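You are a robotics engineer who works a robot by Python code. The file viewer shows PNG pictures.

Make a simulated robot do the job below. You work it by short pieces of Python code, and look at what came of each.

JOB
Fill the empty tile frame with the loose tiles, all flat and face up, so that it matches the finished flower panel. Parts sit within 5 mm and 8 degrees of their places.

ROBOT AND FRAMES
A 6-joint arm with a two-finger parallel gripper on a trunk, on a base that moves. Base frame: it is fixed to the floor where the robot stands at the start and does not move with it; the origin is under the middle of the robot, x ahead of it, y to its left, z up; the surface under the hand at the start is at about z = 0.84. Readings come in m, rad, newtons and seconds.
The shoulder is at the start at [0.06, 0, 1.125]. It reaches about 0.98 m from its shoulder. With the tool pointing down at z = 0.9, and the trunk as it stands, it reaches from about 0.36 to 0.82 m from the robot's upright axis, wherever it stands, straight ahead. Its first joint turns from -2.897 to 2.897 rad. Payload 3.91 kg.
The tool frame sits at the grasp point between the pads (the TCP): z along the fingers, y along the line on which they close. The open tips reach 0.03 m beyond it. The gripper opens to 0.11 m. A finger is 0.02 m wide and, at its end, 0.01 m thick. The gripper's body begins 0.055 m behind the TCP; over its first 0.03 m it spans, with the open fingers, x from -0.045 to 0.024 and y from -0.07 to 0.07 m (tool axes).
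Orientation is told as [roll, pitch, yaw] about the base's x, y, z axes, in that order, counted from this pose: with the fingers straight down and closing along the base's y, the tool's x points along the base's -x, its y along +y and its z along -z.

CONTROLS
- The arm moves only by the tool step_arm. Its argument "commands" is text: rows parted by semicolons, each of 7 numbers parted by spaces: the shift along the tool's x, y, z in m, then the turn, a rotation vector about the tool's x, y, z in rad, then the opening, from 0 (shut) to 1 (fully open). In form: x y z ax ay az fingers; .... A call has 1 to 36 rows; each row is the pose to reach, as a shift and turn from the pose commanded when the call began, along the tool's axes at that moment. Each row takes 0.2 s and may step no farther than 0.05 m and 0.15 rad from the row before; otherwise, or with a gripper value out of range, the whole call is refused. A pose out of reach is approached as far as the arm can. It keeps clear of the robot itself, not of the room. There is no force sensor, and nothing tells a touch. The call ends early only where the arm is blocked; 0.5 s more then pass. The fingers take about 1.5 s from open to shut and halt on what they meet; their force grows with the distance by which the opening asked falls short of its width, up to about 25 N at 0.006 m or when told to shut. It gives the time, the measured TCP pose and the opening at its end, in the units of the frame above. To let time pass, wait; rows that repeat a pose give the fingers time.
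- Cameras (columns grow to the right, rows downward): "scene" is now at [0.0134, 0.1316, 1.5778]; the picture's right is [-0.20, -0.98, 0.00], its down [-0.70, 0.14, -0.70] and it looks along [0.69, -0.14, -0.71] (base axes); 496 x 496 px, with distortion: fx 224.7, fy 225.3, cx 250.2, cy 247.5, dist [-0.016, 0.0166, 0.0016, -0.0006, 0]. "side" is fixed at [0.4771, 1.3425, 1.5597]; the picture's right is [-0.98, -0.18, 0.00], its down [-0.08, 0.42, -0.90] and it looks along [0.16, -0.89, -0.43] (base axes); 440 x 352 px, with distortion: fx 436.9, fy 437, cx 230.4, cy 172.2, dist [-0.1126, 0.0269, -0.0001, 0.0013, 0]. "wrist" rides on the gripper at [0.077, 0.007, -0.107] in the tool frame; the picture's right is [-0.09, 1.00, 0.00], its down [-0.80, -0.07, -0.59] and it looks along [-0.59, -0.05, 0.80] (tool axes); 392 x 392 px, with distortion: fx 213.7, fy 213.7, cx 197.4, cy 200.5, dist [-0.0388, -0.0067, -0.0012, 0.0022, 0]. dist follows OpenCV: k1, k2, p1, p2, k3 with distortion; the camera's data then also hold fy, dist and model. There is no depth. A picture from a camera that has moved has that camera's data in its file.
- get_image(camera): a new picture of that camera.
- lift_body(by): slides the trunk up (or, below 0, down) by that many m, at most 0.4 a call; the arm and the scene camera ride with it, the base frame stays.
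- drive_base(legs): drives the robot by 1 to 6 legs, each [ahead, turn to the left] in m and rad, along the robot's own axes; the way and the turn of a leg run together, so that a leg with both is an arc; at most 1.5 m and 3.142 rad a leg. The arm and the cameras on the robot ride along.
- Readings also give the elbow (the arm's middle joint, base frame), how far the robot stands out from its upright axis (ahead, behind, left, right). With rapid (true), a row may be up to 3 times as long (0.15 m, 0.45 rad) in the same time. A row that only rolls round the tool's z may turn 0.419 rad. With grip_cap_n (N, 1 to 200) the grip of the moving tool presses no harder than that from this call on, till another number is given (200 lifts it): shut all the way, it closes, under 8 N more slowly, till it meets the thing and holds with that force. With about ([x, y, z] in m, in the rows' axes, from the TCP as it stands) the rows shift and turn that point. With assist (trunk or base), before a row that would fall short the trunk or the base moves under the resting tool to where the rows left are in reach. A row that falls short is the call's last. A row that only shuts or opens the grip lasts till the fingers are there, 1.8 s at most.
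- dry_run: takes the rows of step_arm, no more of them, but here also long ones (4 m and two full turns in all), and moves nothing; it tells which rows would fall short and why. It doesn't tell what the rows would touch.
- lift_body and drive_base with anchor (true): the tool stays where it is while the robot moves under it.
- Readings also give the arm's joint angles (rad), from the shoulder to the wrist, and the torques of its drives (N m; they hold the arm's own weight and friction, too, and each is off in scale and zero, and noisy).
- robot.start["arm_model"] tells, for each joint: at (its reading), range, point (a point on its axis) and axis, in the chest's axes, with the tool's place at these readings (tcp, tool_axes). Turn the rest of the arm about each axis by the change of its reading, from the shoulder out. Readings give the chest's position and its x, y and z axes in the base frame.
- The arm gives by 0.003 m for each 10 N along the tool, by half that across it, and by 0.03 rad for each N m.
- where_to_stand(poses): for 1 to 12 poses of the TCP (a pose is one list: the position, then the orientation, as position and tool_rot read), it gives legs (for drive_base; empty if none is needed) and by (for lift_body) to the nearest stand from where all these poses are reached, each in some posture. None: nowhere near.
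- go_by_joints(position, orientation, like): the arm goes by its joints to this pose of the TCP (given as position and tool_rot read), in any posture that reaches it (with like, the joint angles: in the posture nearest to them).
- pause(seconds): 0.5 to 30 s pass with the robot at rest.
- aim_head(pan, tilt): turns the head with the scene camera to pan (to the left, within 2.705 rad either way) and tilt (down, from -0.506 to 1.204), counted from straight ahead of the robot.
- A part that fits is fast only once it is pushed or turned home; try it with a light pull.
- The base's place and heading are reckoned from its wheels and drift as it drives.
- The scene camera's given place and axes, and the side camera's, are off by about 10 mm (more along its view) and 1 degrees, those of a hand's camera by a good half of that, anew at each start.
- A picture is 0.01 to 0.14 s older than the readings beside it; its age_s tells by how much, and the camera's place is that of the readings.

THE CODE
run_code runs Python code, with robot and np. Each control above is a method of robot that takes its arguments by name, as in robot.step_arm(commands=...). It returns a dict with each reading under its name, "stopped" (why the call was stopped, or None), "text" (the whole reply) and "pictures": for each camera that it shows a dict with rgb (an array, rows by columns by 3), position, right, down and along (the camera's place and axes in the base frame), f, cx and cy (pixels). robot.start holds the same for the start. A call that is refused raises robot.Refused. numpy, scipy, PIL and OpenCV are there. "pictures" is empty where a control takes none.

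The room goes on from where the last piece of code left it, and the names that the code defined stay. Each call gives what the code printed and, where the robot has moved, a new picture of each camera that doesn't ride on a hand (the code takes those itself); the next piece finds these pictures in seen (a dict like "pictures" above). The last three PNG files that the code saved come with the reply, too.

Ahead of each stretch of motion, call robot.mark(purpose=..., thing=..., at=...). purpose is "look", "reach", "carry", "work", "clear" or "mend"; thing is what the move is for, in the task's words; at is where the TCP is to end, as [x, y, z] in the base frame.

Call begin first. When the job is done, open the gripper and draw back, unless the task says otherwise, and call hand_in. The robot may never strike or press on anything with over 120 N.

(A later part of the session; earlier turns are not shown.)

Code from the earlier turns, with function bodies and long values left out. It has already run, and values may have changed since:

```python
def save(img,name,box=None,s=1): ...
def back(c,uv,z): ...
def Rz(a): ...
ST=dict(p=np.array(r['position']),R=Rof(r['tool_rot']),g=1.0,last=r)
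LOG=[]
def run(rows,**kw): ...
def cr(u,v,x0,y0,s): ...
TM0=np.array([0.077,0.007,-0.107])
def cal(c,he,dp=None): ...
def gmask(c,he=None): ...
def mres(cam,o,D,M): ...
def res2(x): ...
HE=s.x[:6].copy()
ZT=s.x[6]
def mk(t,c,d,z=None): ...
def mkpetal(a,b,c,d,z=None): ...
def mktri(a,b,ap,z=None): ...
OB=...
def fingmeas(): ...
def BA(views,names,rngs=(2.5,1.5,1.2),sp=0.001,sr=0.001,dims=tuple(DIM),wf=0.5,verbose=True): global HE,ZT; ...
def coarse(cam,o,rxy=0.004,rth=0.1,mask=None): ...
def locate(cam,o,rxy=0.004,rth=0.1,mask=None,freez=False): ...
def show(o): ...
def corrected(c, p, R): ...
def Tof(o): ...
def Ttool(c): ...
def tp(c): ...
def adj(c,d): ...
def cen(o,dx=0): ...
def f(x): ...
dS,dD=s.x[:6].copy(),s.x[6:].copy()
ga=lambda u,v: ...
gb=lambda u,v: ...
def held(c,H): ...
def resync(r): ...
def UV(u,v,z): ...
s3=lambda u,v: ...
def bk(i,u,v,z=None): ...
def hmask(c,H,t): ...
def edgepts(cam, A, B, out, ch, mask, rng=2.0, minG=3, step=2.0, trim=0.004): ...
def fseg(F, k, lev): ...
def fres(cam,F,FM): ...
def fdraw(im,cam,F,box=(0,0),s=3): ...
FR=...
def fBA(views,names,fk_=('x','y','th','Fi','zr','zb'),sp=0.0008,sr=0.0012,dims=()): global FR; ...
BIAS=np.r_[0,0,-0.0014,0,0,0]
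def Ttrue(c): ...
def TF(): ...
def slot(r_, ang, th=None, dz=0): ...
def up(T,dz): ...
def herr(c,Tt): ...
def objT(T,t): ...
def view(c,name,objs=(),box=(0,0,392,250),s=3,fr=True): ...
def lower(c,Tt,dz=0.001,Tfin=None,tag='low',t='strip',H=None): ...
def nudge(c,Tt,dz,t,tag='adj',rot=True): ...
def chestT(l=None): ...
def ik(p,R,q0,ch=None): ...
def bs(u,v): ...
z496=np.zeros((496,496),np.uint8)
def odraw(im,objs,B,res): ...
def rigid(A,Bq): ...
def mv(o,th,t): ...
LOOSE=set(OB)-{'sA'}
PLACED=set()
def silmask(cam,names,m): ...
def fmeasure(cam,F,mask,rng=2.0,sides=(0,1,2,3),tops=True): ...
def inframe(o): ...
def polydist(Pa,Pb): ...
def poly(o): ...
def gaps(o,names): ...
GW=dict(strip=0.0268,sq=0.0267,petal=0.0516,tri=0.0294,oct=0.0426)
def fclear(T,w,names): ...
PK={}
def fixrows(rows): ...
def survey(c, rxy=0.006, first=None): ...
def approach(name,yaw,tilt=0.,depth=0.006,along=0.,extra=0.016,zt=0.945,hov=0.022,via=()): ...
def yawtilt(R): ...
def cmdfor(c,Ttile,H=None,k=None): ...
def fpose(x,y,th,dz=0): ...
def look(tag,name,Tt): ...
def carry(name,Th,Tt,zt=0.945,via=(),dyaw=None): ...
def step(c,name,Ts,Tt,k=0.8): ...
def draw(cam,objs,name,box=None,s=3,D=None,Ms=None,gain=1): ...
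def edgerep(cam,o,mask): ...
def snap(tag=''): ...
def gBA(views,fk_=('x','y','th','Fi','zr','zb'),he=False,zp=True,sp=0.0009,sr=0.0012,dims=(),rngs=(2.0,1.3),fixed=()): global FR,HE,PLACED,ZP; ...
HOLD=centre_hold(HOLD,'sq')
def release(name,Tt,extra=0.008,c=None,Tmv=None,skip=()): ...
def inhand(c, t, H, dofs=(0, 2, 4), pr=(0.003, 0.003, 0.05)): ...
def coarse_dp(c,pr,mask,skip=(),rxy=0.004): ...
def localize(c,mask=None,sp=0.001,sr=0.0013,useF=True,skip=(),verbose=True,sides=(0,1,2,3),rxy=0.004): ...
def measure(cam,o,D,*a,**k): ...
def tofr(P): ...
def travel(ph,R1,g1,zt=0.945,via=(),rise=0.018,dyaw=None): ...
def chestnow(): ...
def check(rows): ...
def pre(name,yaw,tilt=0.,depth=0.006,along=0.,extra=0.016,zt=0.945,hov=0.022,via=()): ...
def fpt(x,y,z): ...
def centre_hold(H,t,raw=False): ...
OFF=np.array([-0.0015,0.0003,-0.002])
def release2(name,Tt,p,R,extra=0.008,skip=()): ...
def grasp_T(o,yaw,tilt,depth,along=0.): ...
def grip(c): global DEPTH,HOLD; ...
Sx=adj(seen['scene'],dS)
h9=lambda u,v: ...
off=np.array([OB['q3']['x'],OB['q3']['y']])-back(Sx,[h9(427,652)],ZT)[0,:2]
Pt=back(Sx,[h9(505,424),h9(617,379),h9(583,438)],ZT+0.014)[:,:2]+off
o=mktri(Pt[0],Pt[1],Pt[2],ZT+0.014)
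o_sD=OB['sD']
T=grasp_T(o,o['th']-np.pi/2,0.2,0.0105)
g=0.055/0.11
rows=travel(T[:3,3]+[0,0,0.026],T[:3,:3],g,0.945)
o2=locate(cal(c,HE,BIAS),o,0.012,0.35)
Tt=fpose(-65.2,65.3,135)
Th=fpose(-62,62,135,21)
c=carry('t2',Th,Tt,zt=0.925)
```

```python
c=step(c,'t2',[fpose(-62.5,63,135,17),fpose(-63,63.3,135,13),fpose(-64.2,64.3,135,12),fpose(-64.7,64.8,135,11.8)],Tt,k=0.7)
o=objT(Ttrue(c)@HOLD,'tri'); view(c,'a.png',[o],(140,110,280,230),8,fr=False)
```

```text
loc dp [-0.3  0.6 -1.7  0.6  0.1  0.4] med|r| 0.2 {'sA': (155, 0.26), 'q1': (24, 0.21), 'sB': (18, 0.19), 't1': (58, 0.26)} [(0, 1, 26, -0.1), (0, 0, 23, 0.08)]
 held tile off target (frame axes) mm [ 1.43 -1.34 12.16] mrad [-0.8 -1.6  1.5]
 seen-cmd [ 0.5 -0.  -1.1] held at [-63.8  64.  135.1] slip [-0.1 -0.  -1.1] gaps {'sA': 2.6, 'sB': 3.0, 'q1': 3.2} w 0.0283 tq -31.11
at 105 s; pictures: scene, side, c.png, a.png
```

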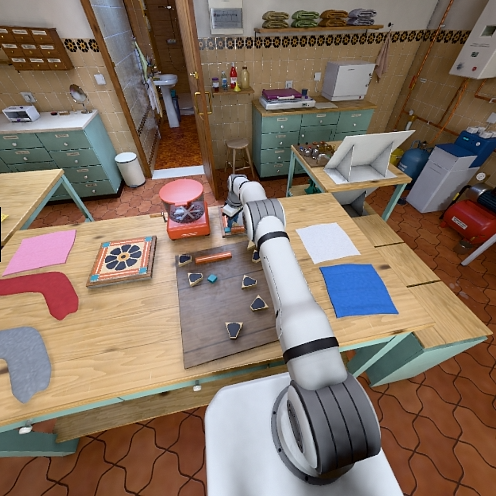

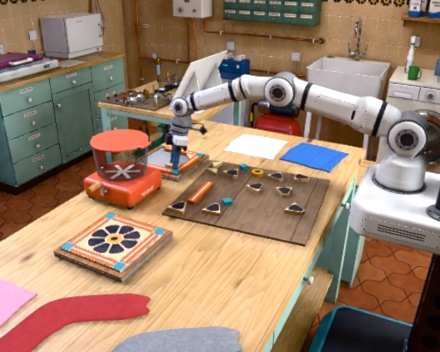

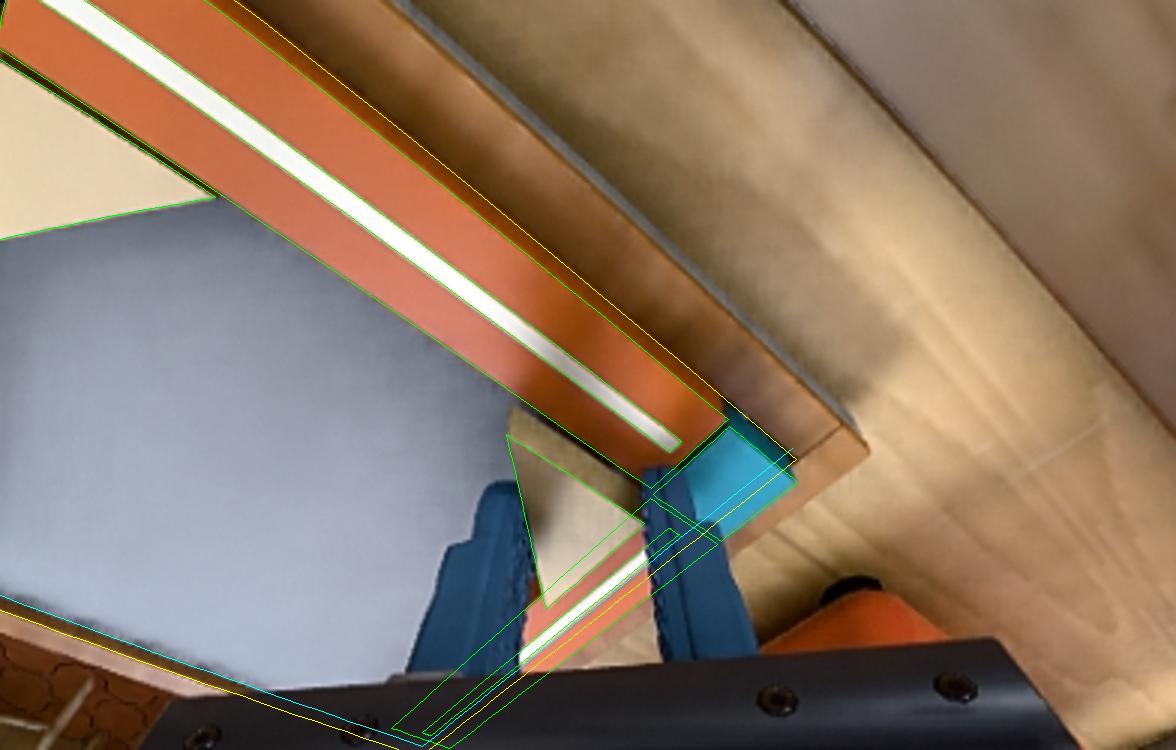

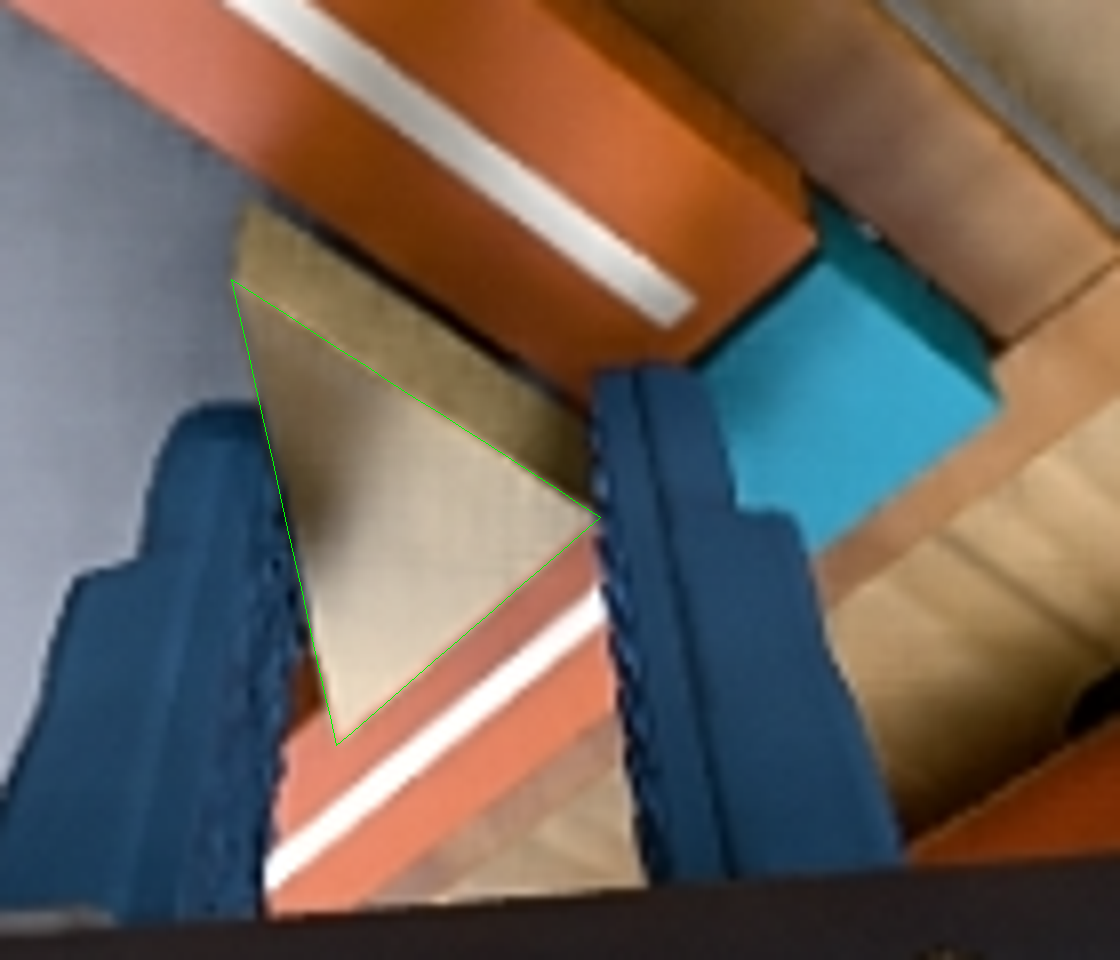

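```python
c=release2('t2',Tt,ST['p']+Rz(FR['th'])@[-0.001,0.001,0],ST['R'])
print({n:show(OB[n]) for n in('p1','p2','p3','p4')})
for nm,x,y,th,yw,sg in(('SW',-35.4,35.4,135,45,1),('SE',-35.4,-35.4,-135,-45,1),('W',0,50,90,0,1),('E',0,-50,-90,0,1)):
    for t_ in((0.28,0.32,0.36) if len(nm)==2 else (0.38,0.42,0.45)):
        o=objT(fpose(x+3,y,th,12),'petal'); T=grasp_T(o,FR['th']+np.radians(yw),t_,0.011); q,e=ik(T[:3,3]-OFF,T[:3,:3],[0,1.2,0,0.6,0,1.,0],chestnow()); print(nm,t_,q.round(2),round(e,4))
```

```text
loc dp [ 0.8 -0.1 -1.8  0.8 -0.6 -0.4] med|r| 0.2 {'sA': (164, 0.25), 'q1': (20, 0.23), 'sB': (32, 0.17), 't1': (56, 0.28)} [(0, 1, 25, -0.09), (0, 0, 23, 0.12)]
 released t2 tri (0.9421,-0.0533,0.8641) 119.1deg n=96 rms=0.31 in frame [-65.6  65.7 134.4] target [-65.2  65.3 135. ] gaps {'sA': 0.6, 'sB': 1.2, 'q1': 0.9} free z 0.8616 tq -30.65
{'p1': 'petal (0.4680,-0.0942,0.8584) -5.7deg n=94 rms=0.14', 'p2': 'petal (0.5558,-0.0804,0.8584) -51.5deg n=82 rms=0.16', 'p3': 'petal (0.5219,0.0252,0.8584) -80.8deg n=99 rms=0.27', 'p4': 'petal (0.4740,0.1379,0.8584) -26.9deg n=186 rms=0.19'}
SW 0.28 [ 0.02  1.51  0.    0.2   0.21  1.24 -0.84] 0.0
SW 0.32 [ 0.02  1.39  0.    0.44  0.26  1.09 -0.9 ] 0.0
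SW 0.36 [ 0.03  1.35  0.    0.55  0.31  1.01 -0.94] 0.0
SE 0.28 [-0.01  1.51  0.    0.2  -0.21  1.25  0.85] 0.0001
SE 0.32 [-0.02  1.39  0.    0.44 -0.26  1.09  0.91] 0.0
SE 0.36 [-0.03  1.35  0.    0.54 -0.31  1.02  0.95] 0.0
W 0.38 [-0.06  1.44  0.    0.37 -0.03  0.96  0.08] 0.0
W 0.42 [-0.06  1.36  0.    0.53 -0.04  0.83  0.09] 0.0
W 0.45 [-0.06  1.32  0.    0.62 -0.05  0.75  0.1 ] 0.0
E 0.38 [ 0.07  1.43  0.    0.38  0.03  0.95 -0.07] 0.0
E 0.42 [ 0.07  1.36  0.    0.54  0.03  0.82 -0.08] 0.0
E 0.45 [ 0.07  1.32  0.    0.62  0.04  0.75 -0.08] 0.0
at 106 s; pictures: scene, side, c.png
```

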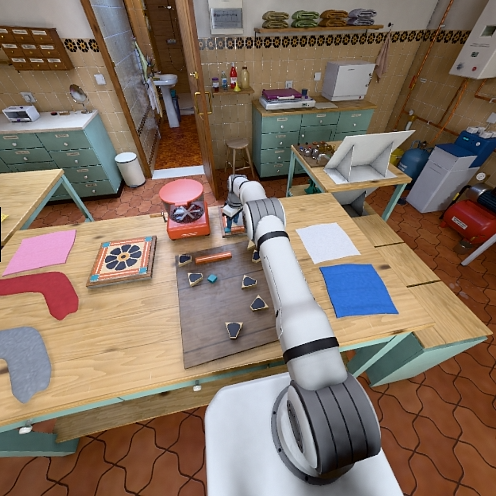

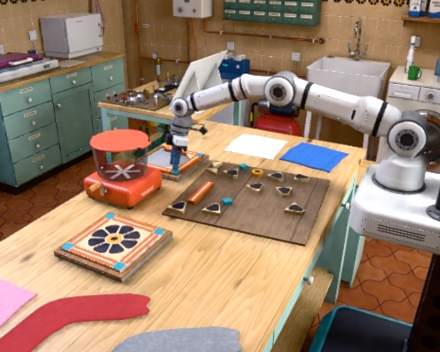

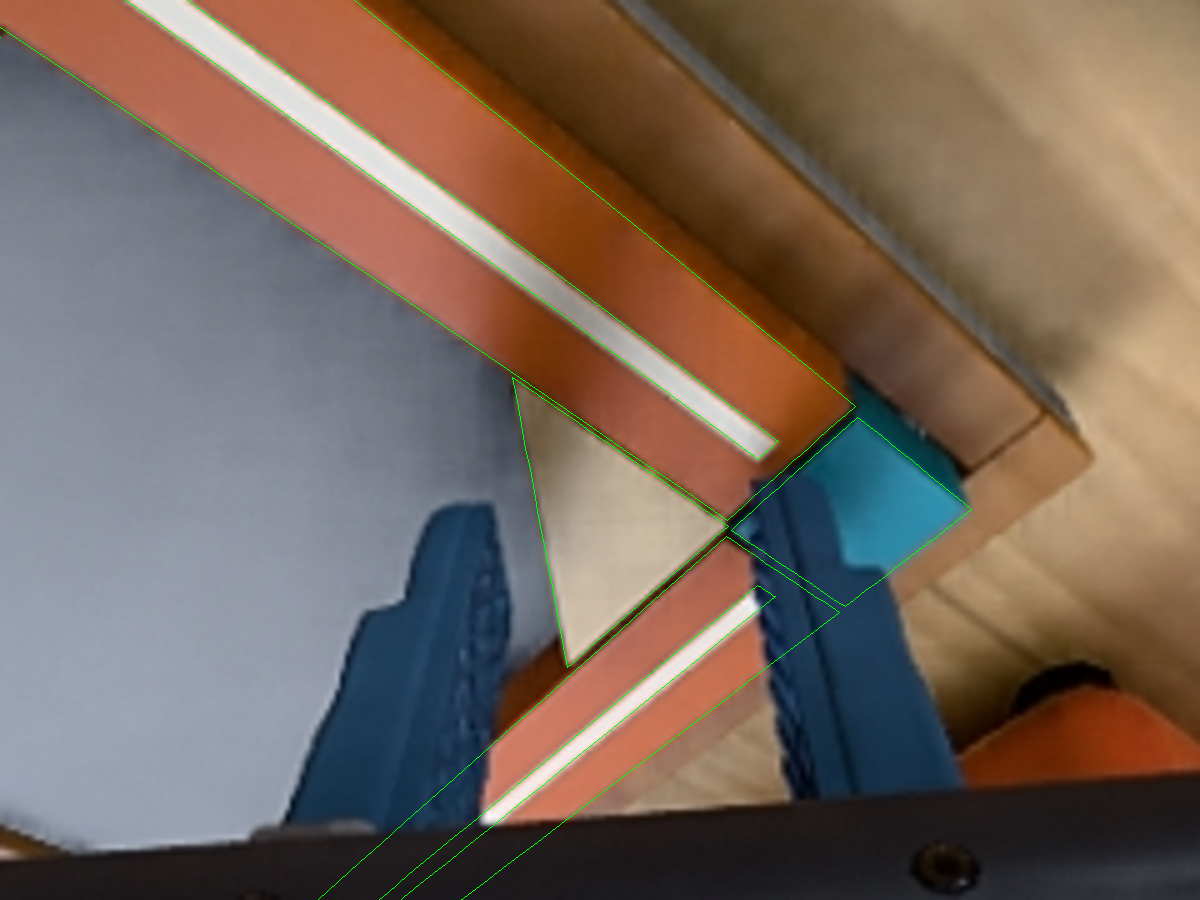

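```python
pre('p3',OB['p3']['th']+np.pi/2,-0.33,0.012)
c=approach('p3',OB['p3']['th']+np.pi/2,tilt=-0.33,depth=0.012)
print(edgerep(cal(c,HE,c['dp']),OB['p3'],gmask(c)))
```

```text
finger room [(38.3, 'p2'), (37.4, 'p4')]
 rows 14 every row is in reach | q end [-0.14  0.67  0.    2.15 -0.15  0.64 -0.14] max step [0.02 0.19 0.   0.32 0.04 0.13 0.09] min|q5| 0.64 max q3 2.16
 finger room [(38.3, 'p2'), (37.4, 'p4')]
tool [0.5297 0.0277 0.903 ] rpy [-0.0026  0.3312  0.153 ] vs cmd mm [-0.2  1.2 -0.5] mrad [-2.6  0.8 -6.4] w 0.0672
 survey dp [ 0.2 -0.3 -1.2 -0.1 -0.6  1.6] dz 0.21 {'p3': (142, 0.14), 'p4': (154, 0.09), 'p2': (107, 0.15), 'p1': (149, 0.12)}
 found petal (0.5189,0.0276,0.8584) -81.0deg n=142 rms=0.14 moved [-2.9  2.4 -0.2]
{(0, 0): (25, -0.01), (0, 1): (7, 0.11), (0, 2): (26, -0.03), (0, 3): (27, 0.06)}
at 109 s; pictures: scene, side, a.png
```

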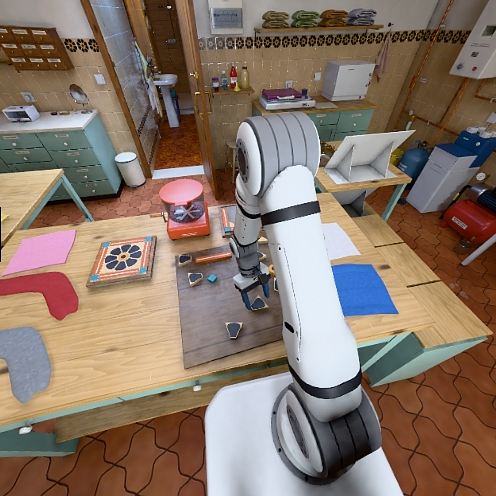

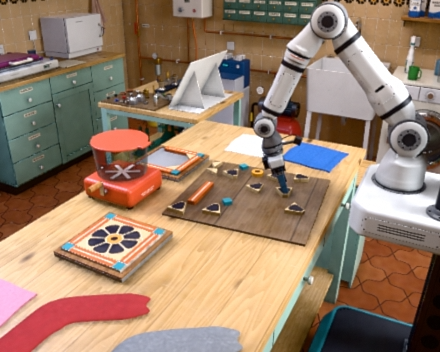

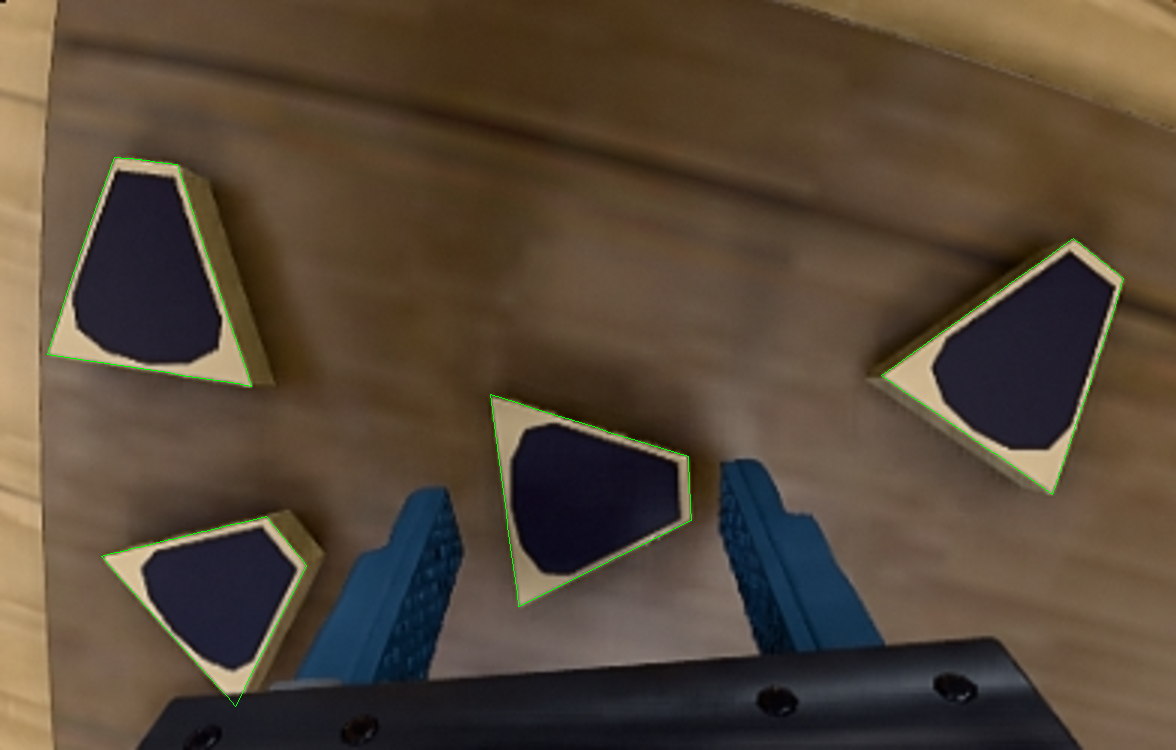

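```python
c=grip(c)
def pet(r_,a,dz=0,dx=0,dy=0): return fpose(r_*np.cos(np.radians(a))+dx,r_*np.sin(np.radians(a))+dy,a,dz)
Tt=pet(50.0,135); Th=pet(46,135,22); Tn=Th@np.linalg.inv(HOLD)
check(travel(Tn[:3,3]-OFF,Tn[:3,:3],0.,0.925)); print(gaps(objT(Tt,'petal'),PLACED))
print('camera',tofr((Tn@np.r_[TM0+HE[:3],1])[:3]))
```

```text
tool [0.5273 0.0285 0.8826] rpy [-0.002   0.3323  0.1556] vs cmd mm [-0.4  0.2 -0.7] mrad [-3.6  2.1 -3.6] w 0.051
 survey dp [-0.7  0.1 -1.  -0.3 -1.2  0.4] dz 0.04 {'p3': (107, 0.14), 'p4': (156, 0.09), 'p2': (97, 0.29), 'p1': (136, 0.11)}
 gripped petal (0.5195,0.0269,0.8584) -81.2deg n=107 rms=0.14 free z 0.8581 in hand mm [-0.6 -0.5 24.3] yaw off -0.1 depth 11.8
 rows 26 every row is in reach | q end [0.03 1.38 0.   0.45 0.27 1.09 2.23] max step [0.01 0.15 0.   0.3  0.03 0.14 0.13] min|q5| 0.68 max q3 2.16
{'sA': 2.2, 'sB': 2.6, 't2': 2.1}
camera [[-0.005  0.047  1.044]]
at 111 s; pictures: scene, side, b.png
```

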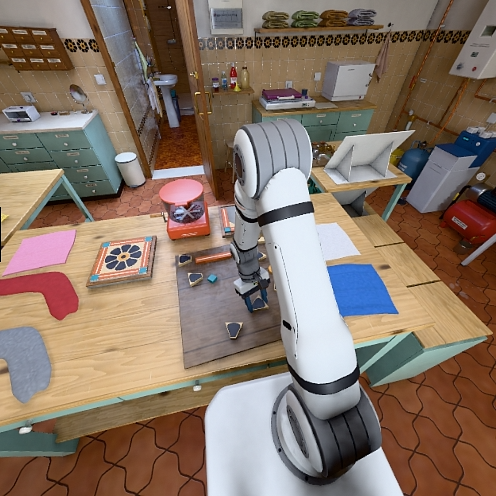

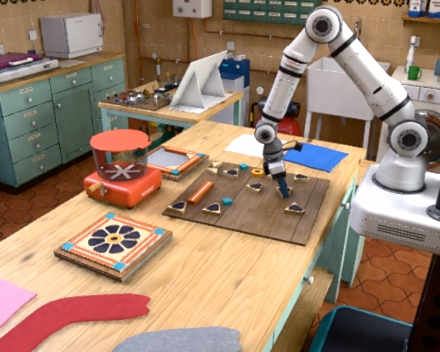

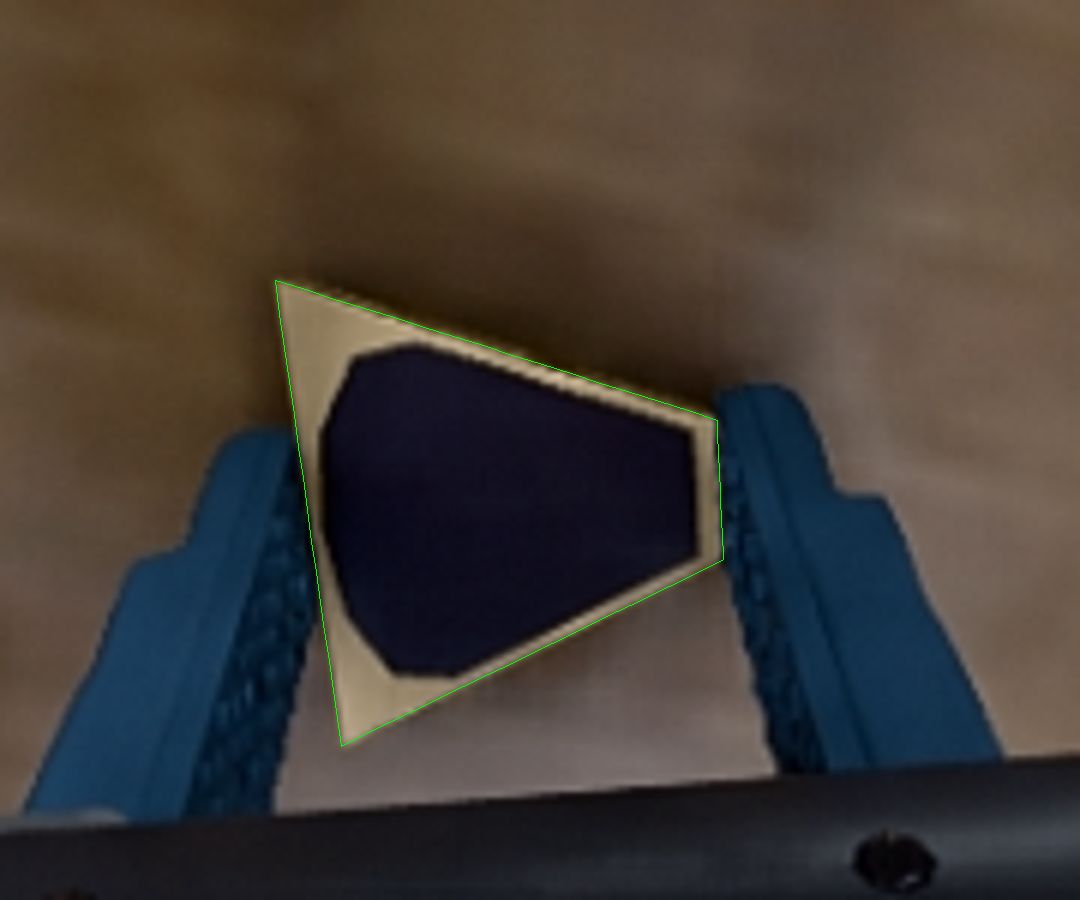

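```python
Tt=pet(50.3,135)
c=carry('p3',Th,Tt,zt=0.925); inhand(c,'petal',HOLD,(1,2,3,4),(0.003,0.003,0.05,0.05));
```

```text
loc dp [ 0.4 -0.9 -0.9 -1.9  2.  -1.4] med|r| 0.13 {'sA': (12, 0.06), 'q1': (43, 0.1), 'sC': (44, 0.28), 'sB': (143, 0.13), 't2': (17, 0.05)} [(0, 1, 70, -0.08), (0, 0, 64, 0.02)]
 held tile off target (frame axes) mm [ 3.45 -3.7  24.12] mrad [-5.4 -1.6 -0.8]
 seen-cmd [-1.3 -0.3  0.1] held at [-32.1  31.9 135. ] slip [ 0.1 -0.   0.2] gaps {'sA': 5.4, 'sB': 6.1, 't2': 6.9} w 0.051 tq -31.65
 in hand: med|r| before 0.17 after 0.15 change {1: np.float64(-0.4), 2: np.float64(1.2), 3: np.float64(27.0), 4: np.float64(3.7)} n 106
at 117 s; pictures: scene, side, c.png
```

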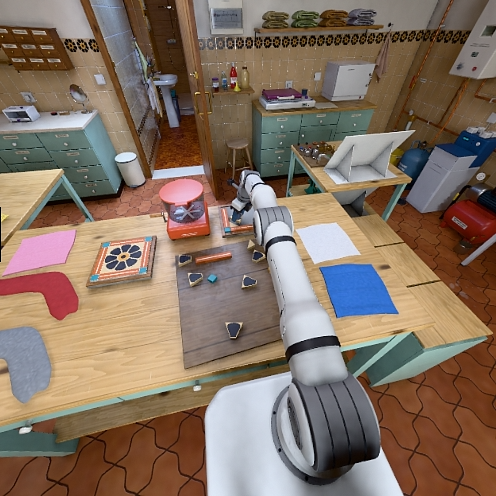

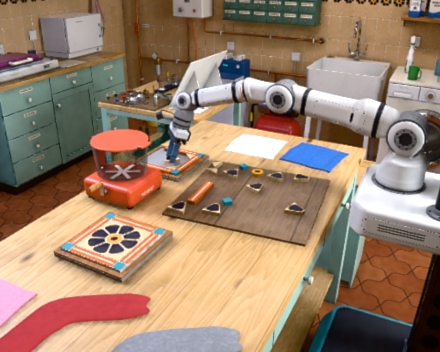

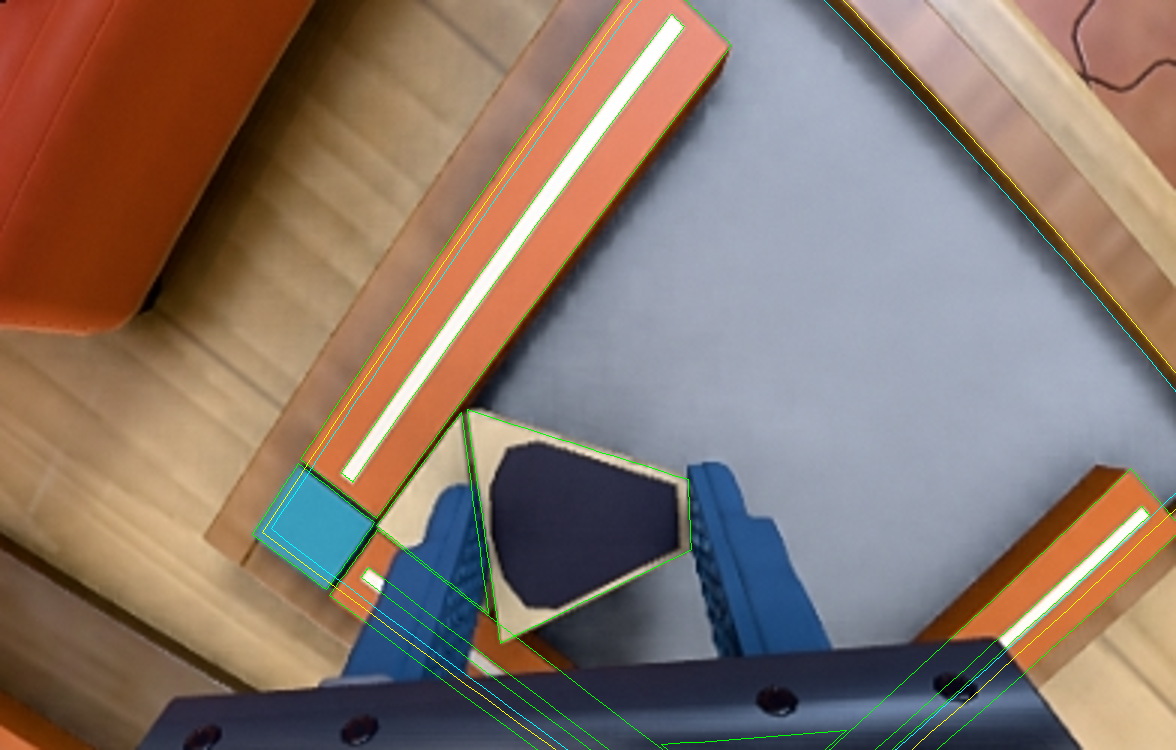

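```python
c=step(c,'p3',[pet(47,135,19),pet(47.8,135,14),pet(49,135,12.6),pet(49.8,135,12.4)],Tt,k=0.6)
```

```text
loc dp [ 0.7 -1.8 -1.8 -0.2  0.6 -1.7] med|r| 0.13 {'sA': (10, 0.13), 'q1': (46, 0.1), 'sC': (30, 0.28), 'sB': (140, 0.13), 't2': (17, 0.04)} [(0, 1, 54, -0.1), (0, 0, 48, 0.14)]
 held tile off target (frame axes) mm [ 1.07 -0.68 11.78] mrad [ 3.5 -3.3 -1.1]
 seen-cmd [-0.9 -0.6 -1.4] held at [-34.5  34.9 134.9] slip [ 0.1 -0.   0.1] gaps {'sA': 3.0, 'sB': 3.1, 't2': 3.0} w 0.051 tq -31.1
at 118 s; pictures: scene, side, c.png
```

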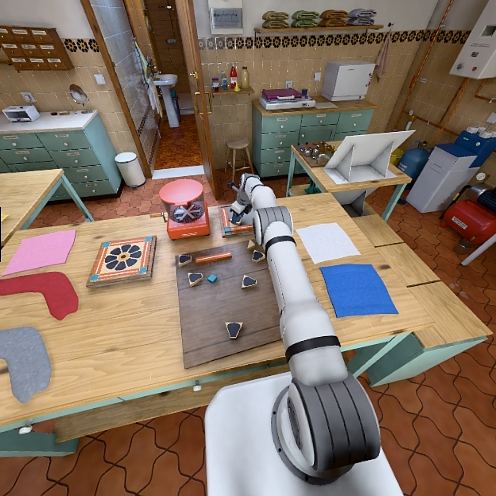

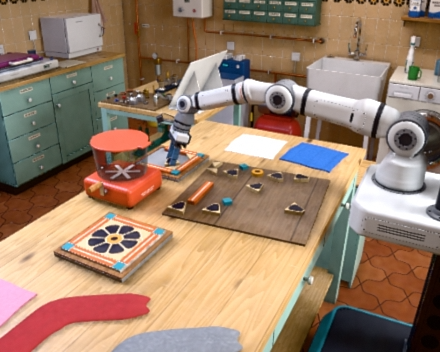

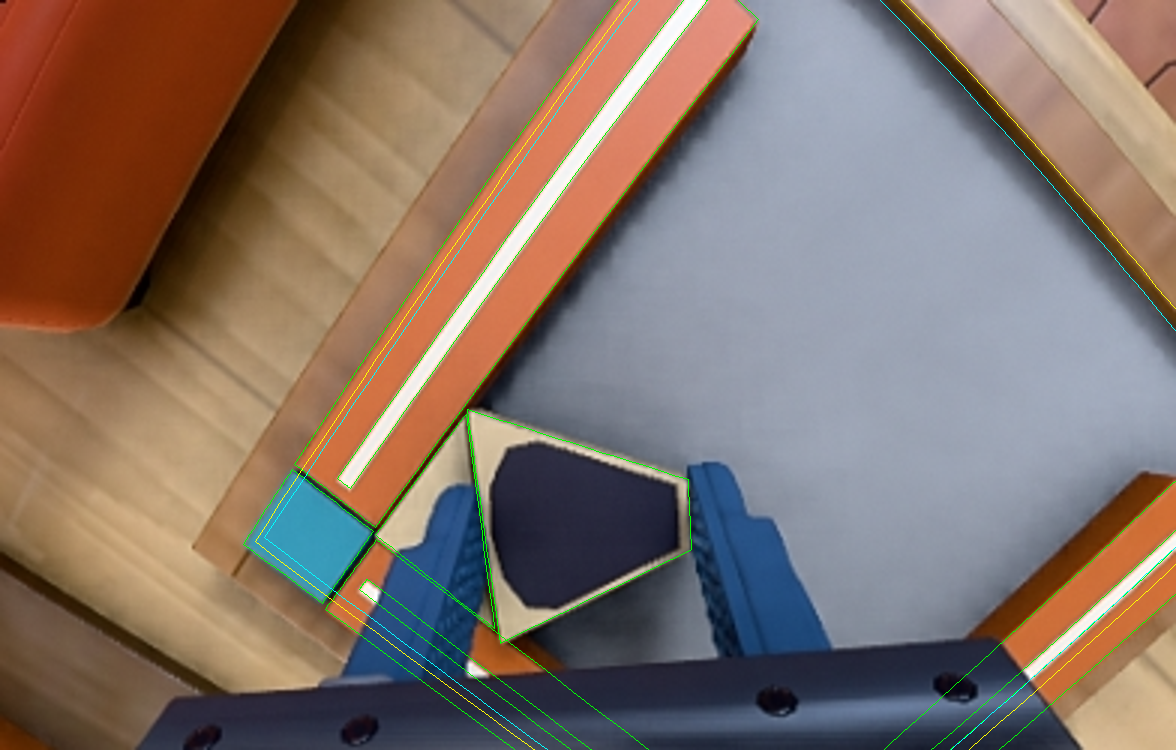

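```python
c=release2('p3',Tt,ST['p']+Rz(FR['th'])@[-0.0009,0.0006,0.0003],ST['R'])
pre('p4',OB['p4']['th']-np.pi/2,0.41,0.0125)
```

```text
loc dp [ 0.7 -1.7 -1.7 -1.2  1.2 -1.9] med|r| 0.14 {'q1': (35, 0.09), 'sC': (30, 0.29), 'sB': (140, 0.14), 't2': (42, 0.18)} [(0, 1, 52, -0.06), (0, 0, 46, 0.1)]
 released p3 petal (0.9628,-0.0905,0.8641) 119.9deg n=145 rms=0.23 in frame [-35.9  35.3 135.2] target [-35.6  35.6 135. ] gaps {'sA': 1.7, 'sB': 2.6, 't2': 1.7} free z 0.8647 tq -31.54
 finger room [(195.7, 'p5'), (117.1, 'p5')]
 rows 16 every row is in reach | q end [-0.63  0.63  0.    2.33 -0.53  0.56  2.91] max step [0.09 0.22 0.   0.39 0.11 0.16 0.11] min|q5| 0.56 max q3 2.34
at 119 s; pictures: scene, side, c.png
```

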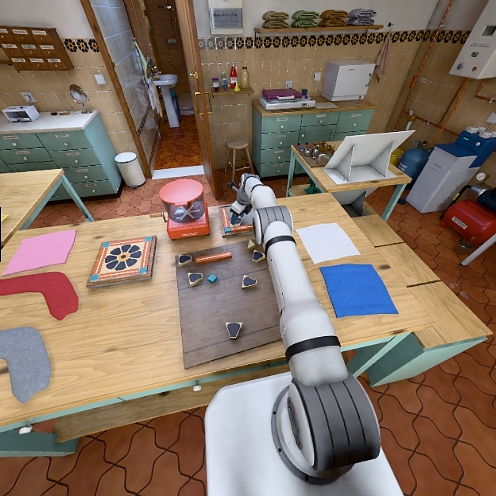

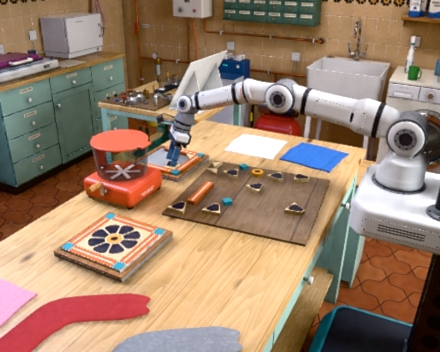

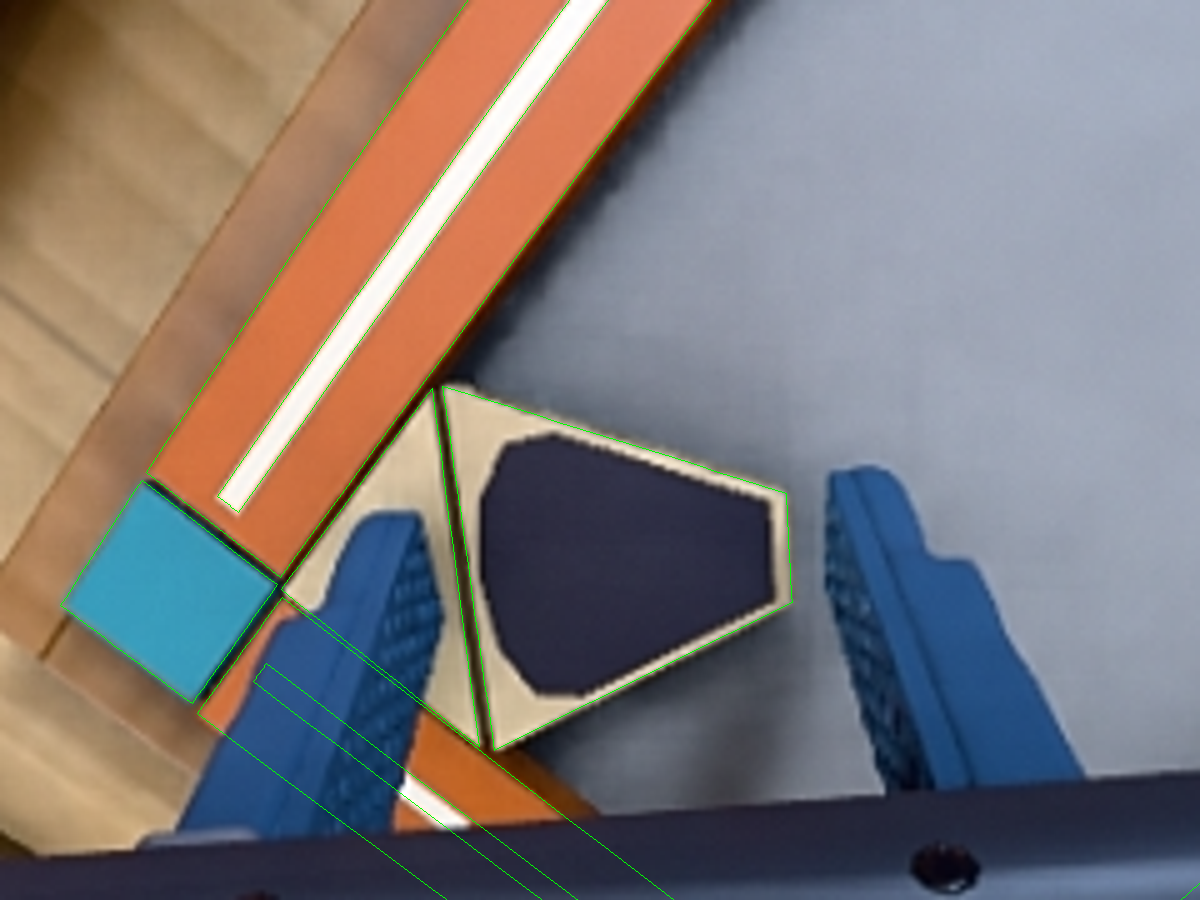

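```python
def fetch(name,yaw,**k):
    global c
    o0=dict(OB[name]); c=approach(name,yaw,**k); o=OB[name]
    assert o['rms']<0.35 and o['n']>40 and np.hypot(o['x']-o0['x'],o['y']-o0['y'])<0.0065,'check the picture'
    c=grip(c); assert abs(ST['w']-GW[o['t']])<0.002,'width'
fetch('p4',OB['p4']['th']-np.pi/2,tilt=0.41,depth=0.0127)
Tt=pet(50.4,90); Th=pet(46.5,90,22,dx=2); Tn=Th@np.linalg.inv(HOLD)
check(travel(Tn[:3,3]-OFF,Tn[:3,:3],0.,0.925)); print(gaps(objT(Tt,'petal'),PLACED))
```

```text
finger room [(195.7, 'p5'), (117.1, 'p5')]
tool [0.4742 0.1492 0.9026] rpy [ 0.0043 -0.4121 -2.0404] vs cmd mm [-3.3  2.   0. ] mrad [-3.7 -2.6  1.7] w 0.0678
 survey dp [-0.4  0.1 -1.7  0.8 -0.8  0.3] dz -0.85 {'p4': (128, 0.33)}
 found petal (0.4724,0.1384,0.8584) -26.8deg n=128 rms=0.33 moved [-0.6 -0.   0.1]
tool [0.4785 0.146  0.8802] rpy [-0.0058 -0.4099 -2.038 ] vs cmd mm [-1.1 -0.  -2.2] mrad [ 1.   3.  -0.5] w 0.0508
 survey dp [-0.5  0.  -1.5 -1.1  0.2  1.7] dz -0.83 {'p4': (83, 0.31)}
 gripped petal (0.4733,0.1387,0.8584) -26.5deg n=83 rms=0.31 free z 0.8592 in hand mm [ 0.2 -0.7 22. ] yaw off 0.3 depth 14.6
 rows 19 every row is in reach | q end [-0.06  1.37  0.    0.5  -0.04  0.86  0.09] max step [0.07 0.14 0.   0.28 0.06 0.13 0.2 ] min|q5| 0.57 max q3 2.33
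{'sB': 1.1, 't2': 4.4, 'p3': 2.9}
at 124 s; pictures: scene, side, a.png, b.png
```

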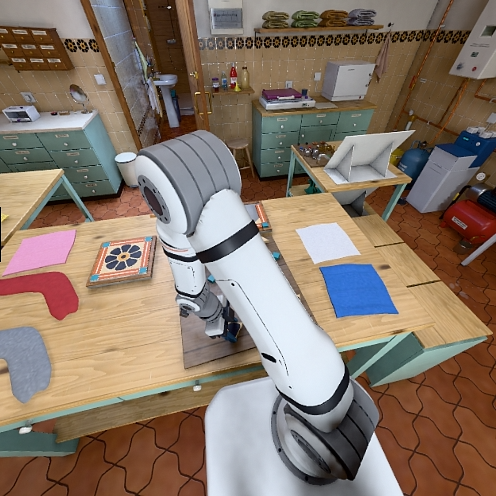

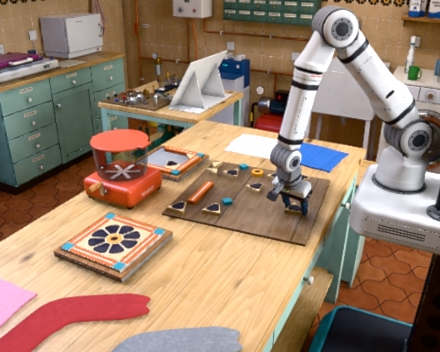

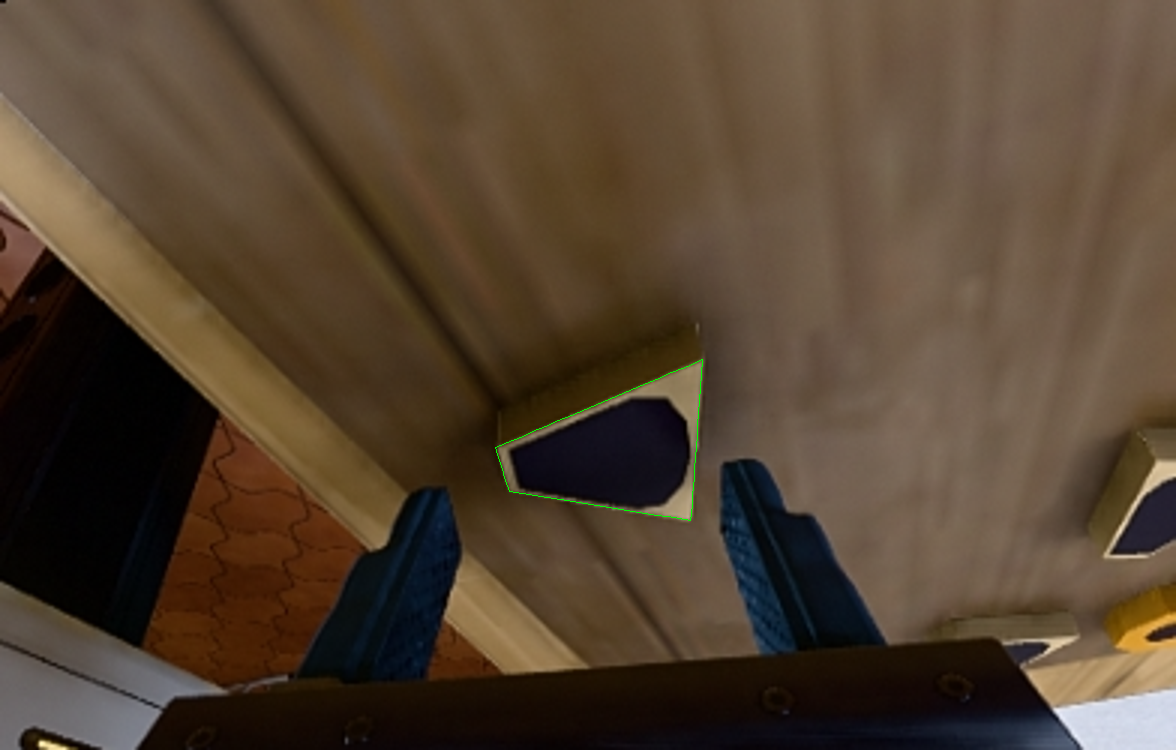

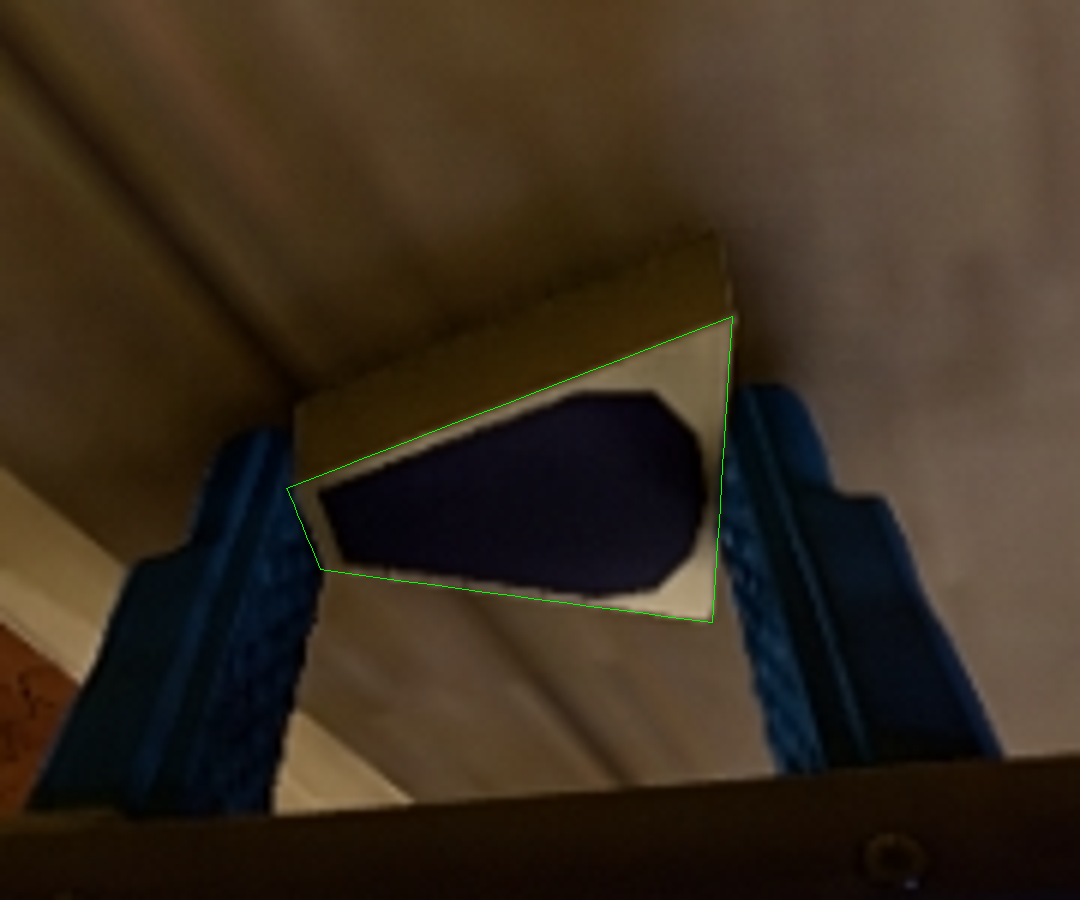

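```python
Tt=pet(50.0,90); Th=pet(46.5,90,23,dx=2)
c=carry('p4',Th,Tt,zt=0.925); inhand(c,'petal',HOLD,(1,2),(0.003,0.003));
```

```text
loc dp [ 1.   1.3 -1.6 -1.9  0.8 -0.3] med|r| 0.21 {'sA': (109, 0.2), 'q1': (40, 0.15), 'sC': (77, 0.25), 'sB': (121, 0.31), 't1': (42, 0.2), 't2': (98, 0.15), 'p3': (101, 0.24)} [(0, 1, 20, -0.03), (0, 0, 28, 0.08)]
 held tile off target (frame axes) mm [ 1.74 -3.77 23.22] mrad [-1.8 -1.  -0.2]
 seen-cmd [-1.8  0.2 -1.8] held at [ 1.7 46.2 90. ] slip [ 0.  -0.7 -0.2] gaps {'sB': 5.2, 't2': 7.2, 'p3': 3.0} w 0.0 tq -31.7
 in hand: med|r| before 0.99 after 0.15 change {1: np.float64(0.0), 2: np.float64(-4.4)} n 28
at 129 s; pictures: scene, side, c.png
```

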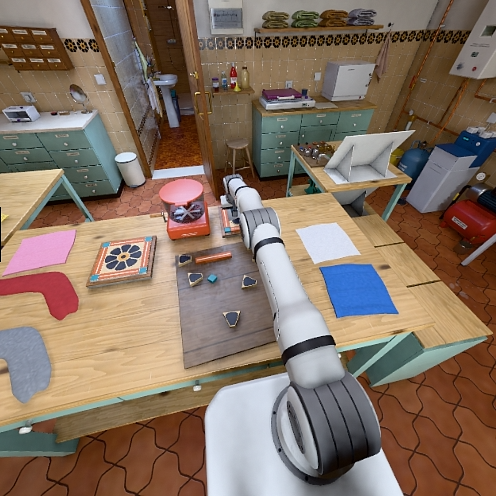

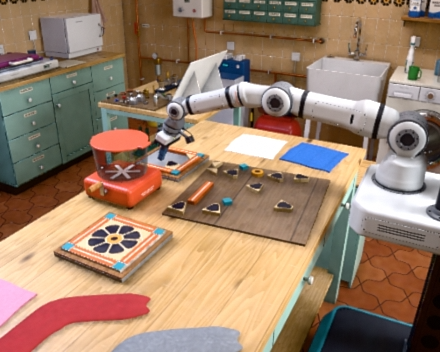

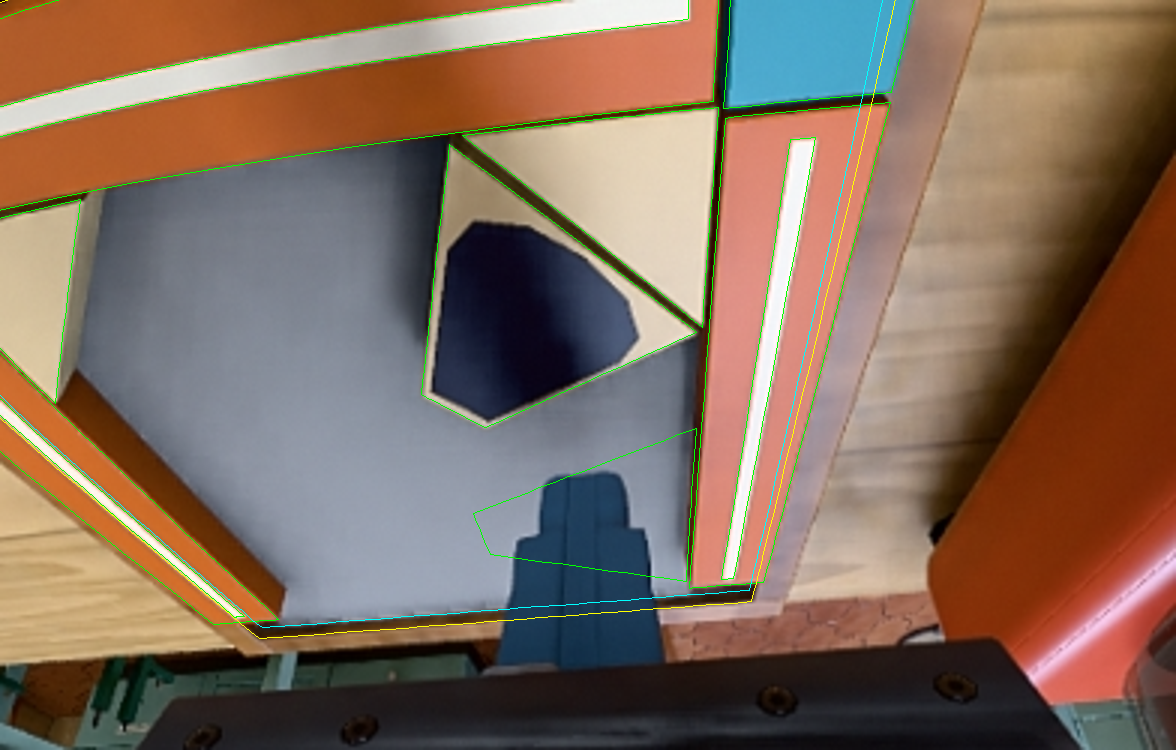

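```python
Sx=adj(seen['scene'],dS)
o5=locate(Sx,OB['p5'],0.008,0.2,z496); off=np.array([OB['p5']['x']-o5['x'],OB['p5']['y']-o5['y']]); print('p5',show(o5),show(OB['p5']))
o3=coarse(Sx,OB['q3'],0.008,0.1,z496); off=np.array([OB['q3']['x']-o3['x'],OB['q3']['y']-o3['y']]); print(off)
pp=back(Sx,[(232,317.5)],ZT)[0]; o=coarse(Sx,dict(OB['p4'],x=pp[0],y=pp[1]),0.008,0.7,z496); print(show(o),'was',show(OB['p4']))
draw(Sx,[o],'a.png',(200,290,270,345),12); save(seen['side']['rgb'],'b.png',(255,185,315,225),12)
for x in LOG[-12:]: print(x['tag'],x['q'],x['w'])
```

```text
p5 petal (0.6181,0.0175,0.8584) 56.0deg n=30 rms=0.56 petal (0.6214,0.0143,0.8584) 56.2deg n=33 rms=0.25
[ 0.001  -0.0065]
petal (0.5104,0.1360,0.8584) -18.5deg n=83 rms=0.31 was petal (0.4733,0.1387,0.8584) -26.5deg n=83 rms=0.31
grip_t2 [-0.087, 0.922, 0.0, 1.443, 0.265, 0.84, -1.979] 0.0283
car_t2 [-0.037, 1.279, 0.0, 0.642, 0.154, 1.072, -0.806] 0.0283
stp_t2 [-0.037, 1.274, 0.0, 0.679, 0.155, 1.04, -0.812] 0.0283
rel_t2 [-0.038, 1.267, 0.0, 0.695, 0.155, 1.031, -0.812] 0.0375
hov_p3 [-0.147, 0.616, 0.0, 2.157, -0.14, 0.691, -0.147] 0.0672
grip_p3 [-0.148, 0.661, 0.0, 2.162, -0.148, 0.644, -0.134] 0.051
car_p3 [0.03, 1.347, 0.0, 0.513, 0.271, 1.063, 2.225] 0.051
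stp_p3 [0.03, 1.347, 0.0, 0.548, 0.284, 1.03, 2.213] 0.051
rel_p3 [0.028, 1.344, 0.0, 0.555, 0.284, 1.026, 2.213] 0.06
hov_p4 [-0.635, 0.565, 0.0, 2.344, -0.49, 0.604, 2.875] 0.0678
grip_p4 [-0.621, 0.628, 0.0, 2.325, -0.517, 0.565, 2.892] 0.0508
car_p4 [-0.058, 1.349, 0.0, 0.536, -0.044, 0.846, 0.093] 0.0
at 129 s; pictures: a.png, b.png
```

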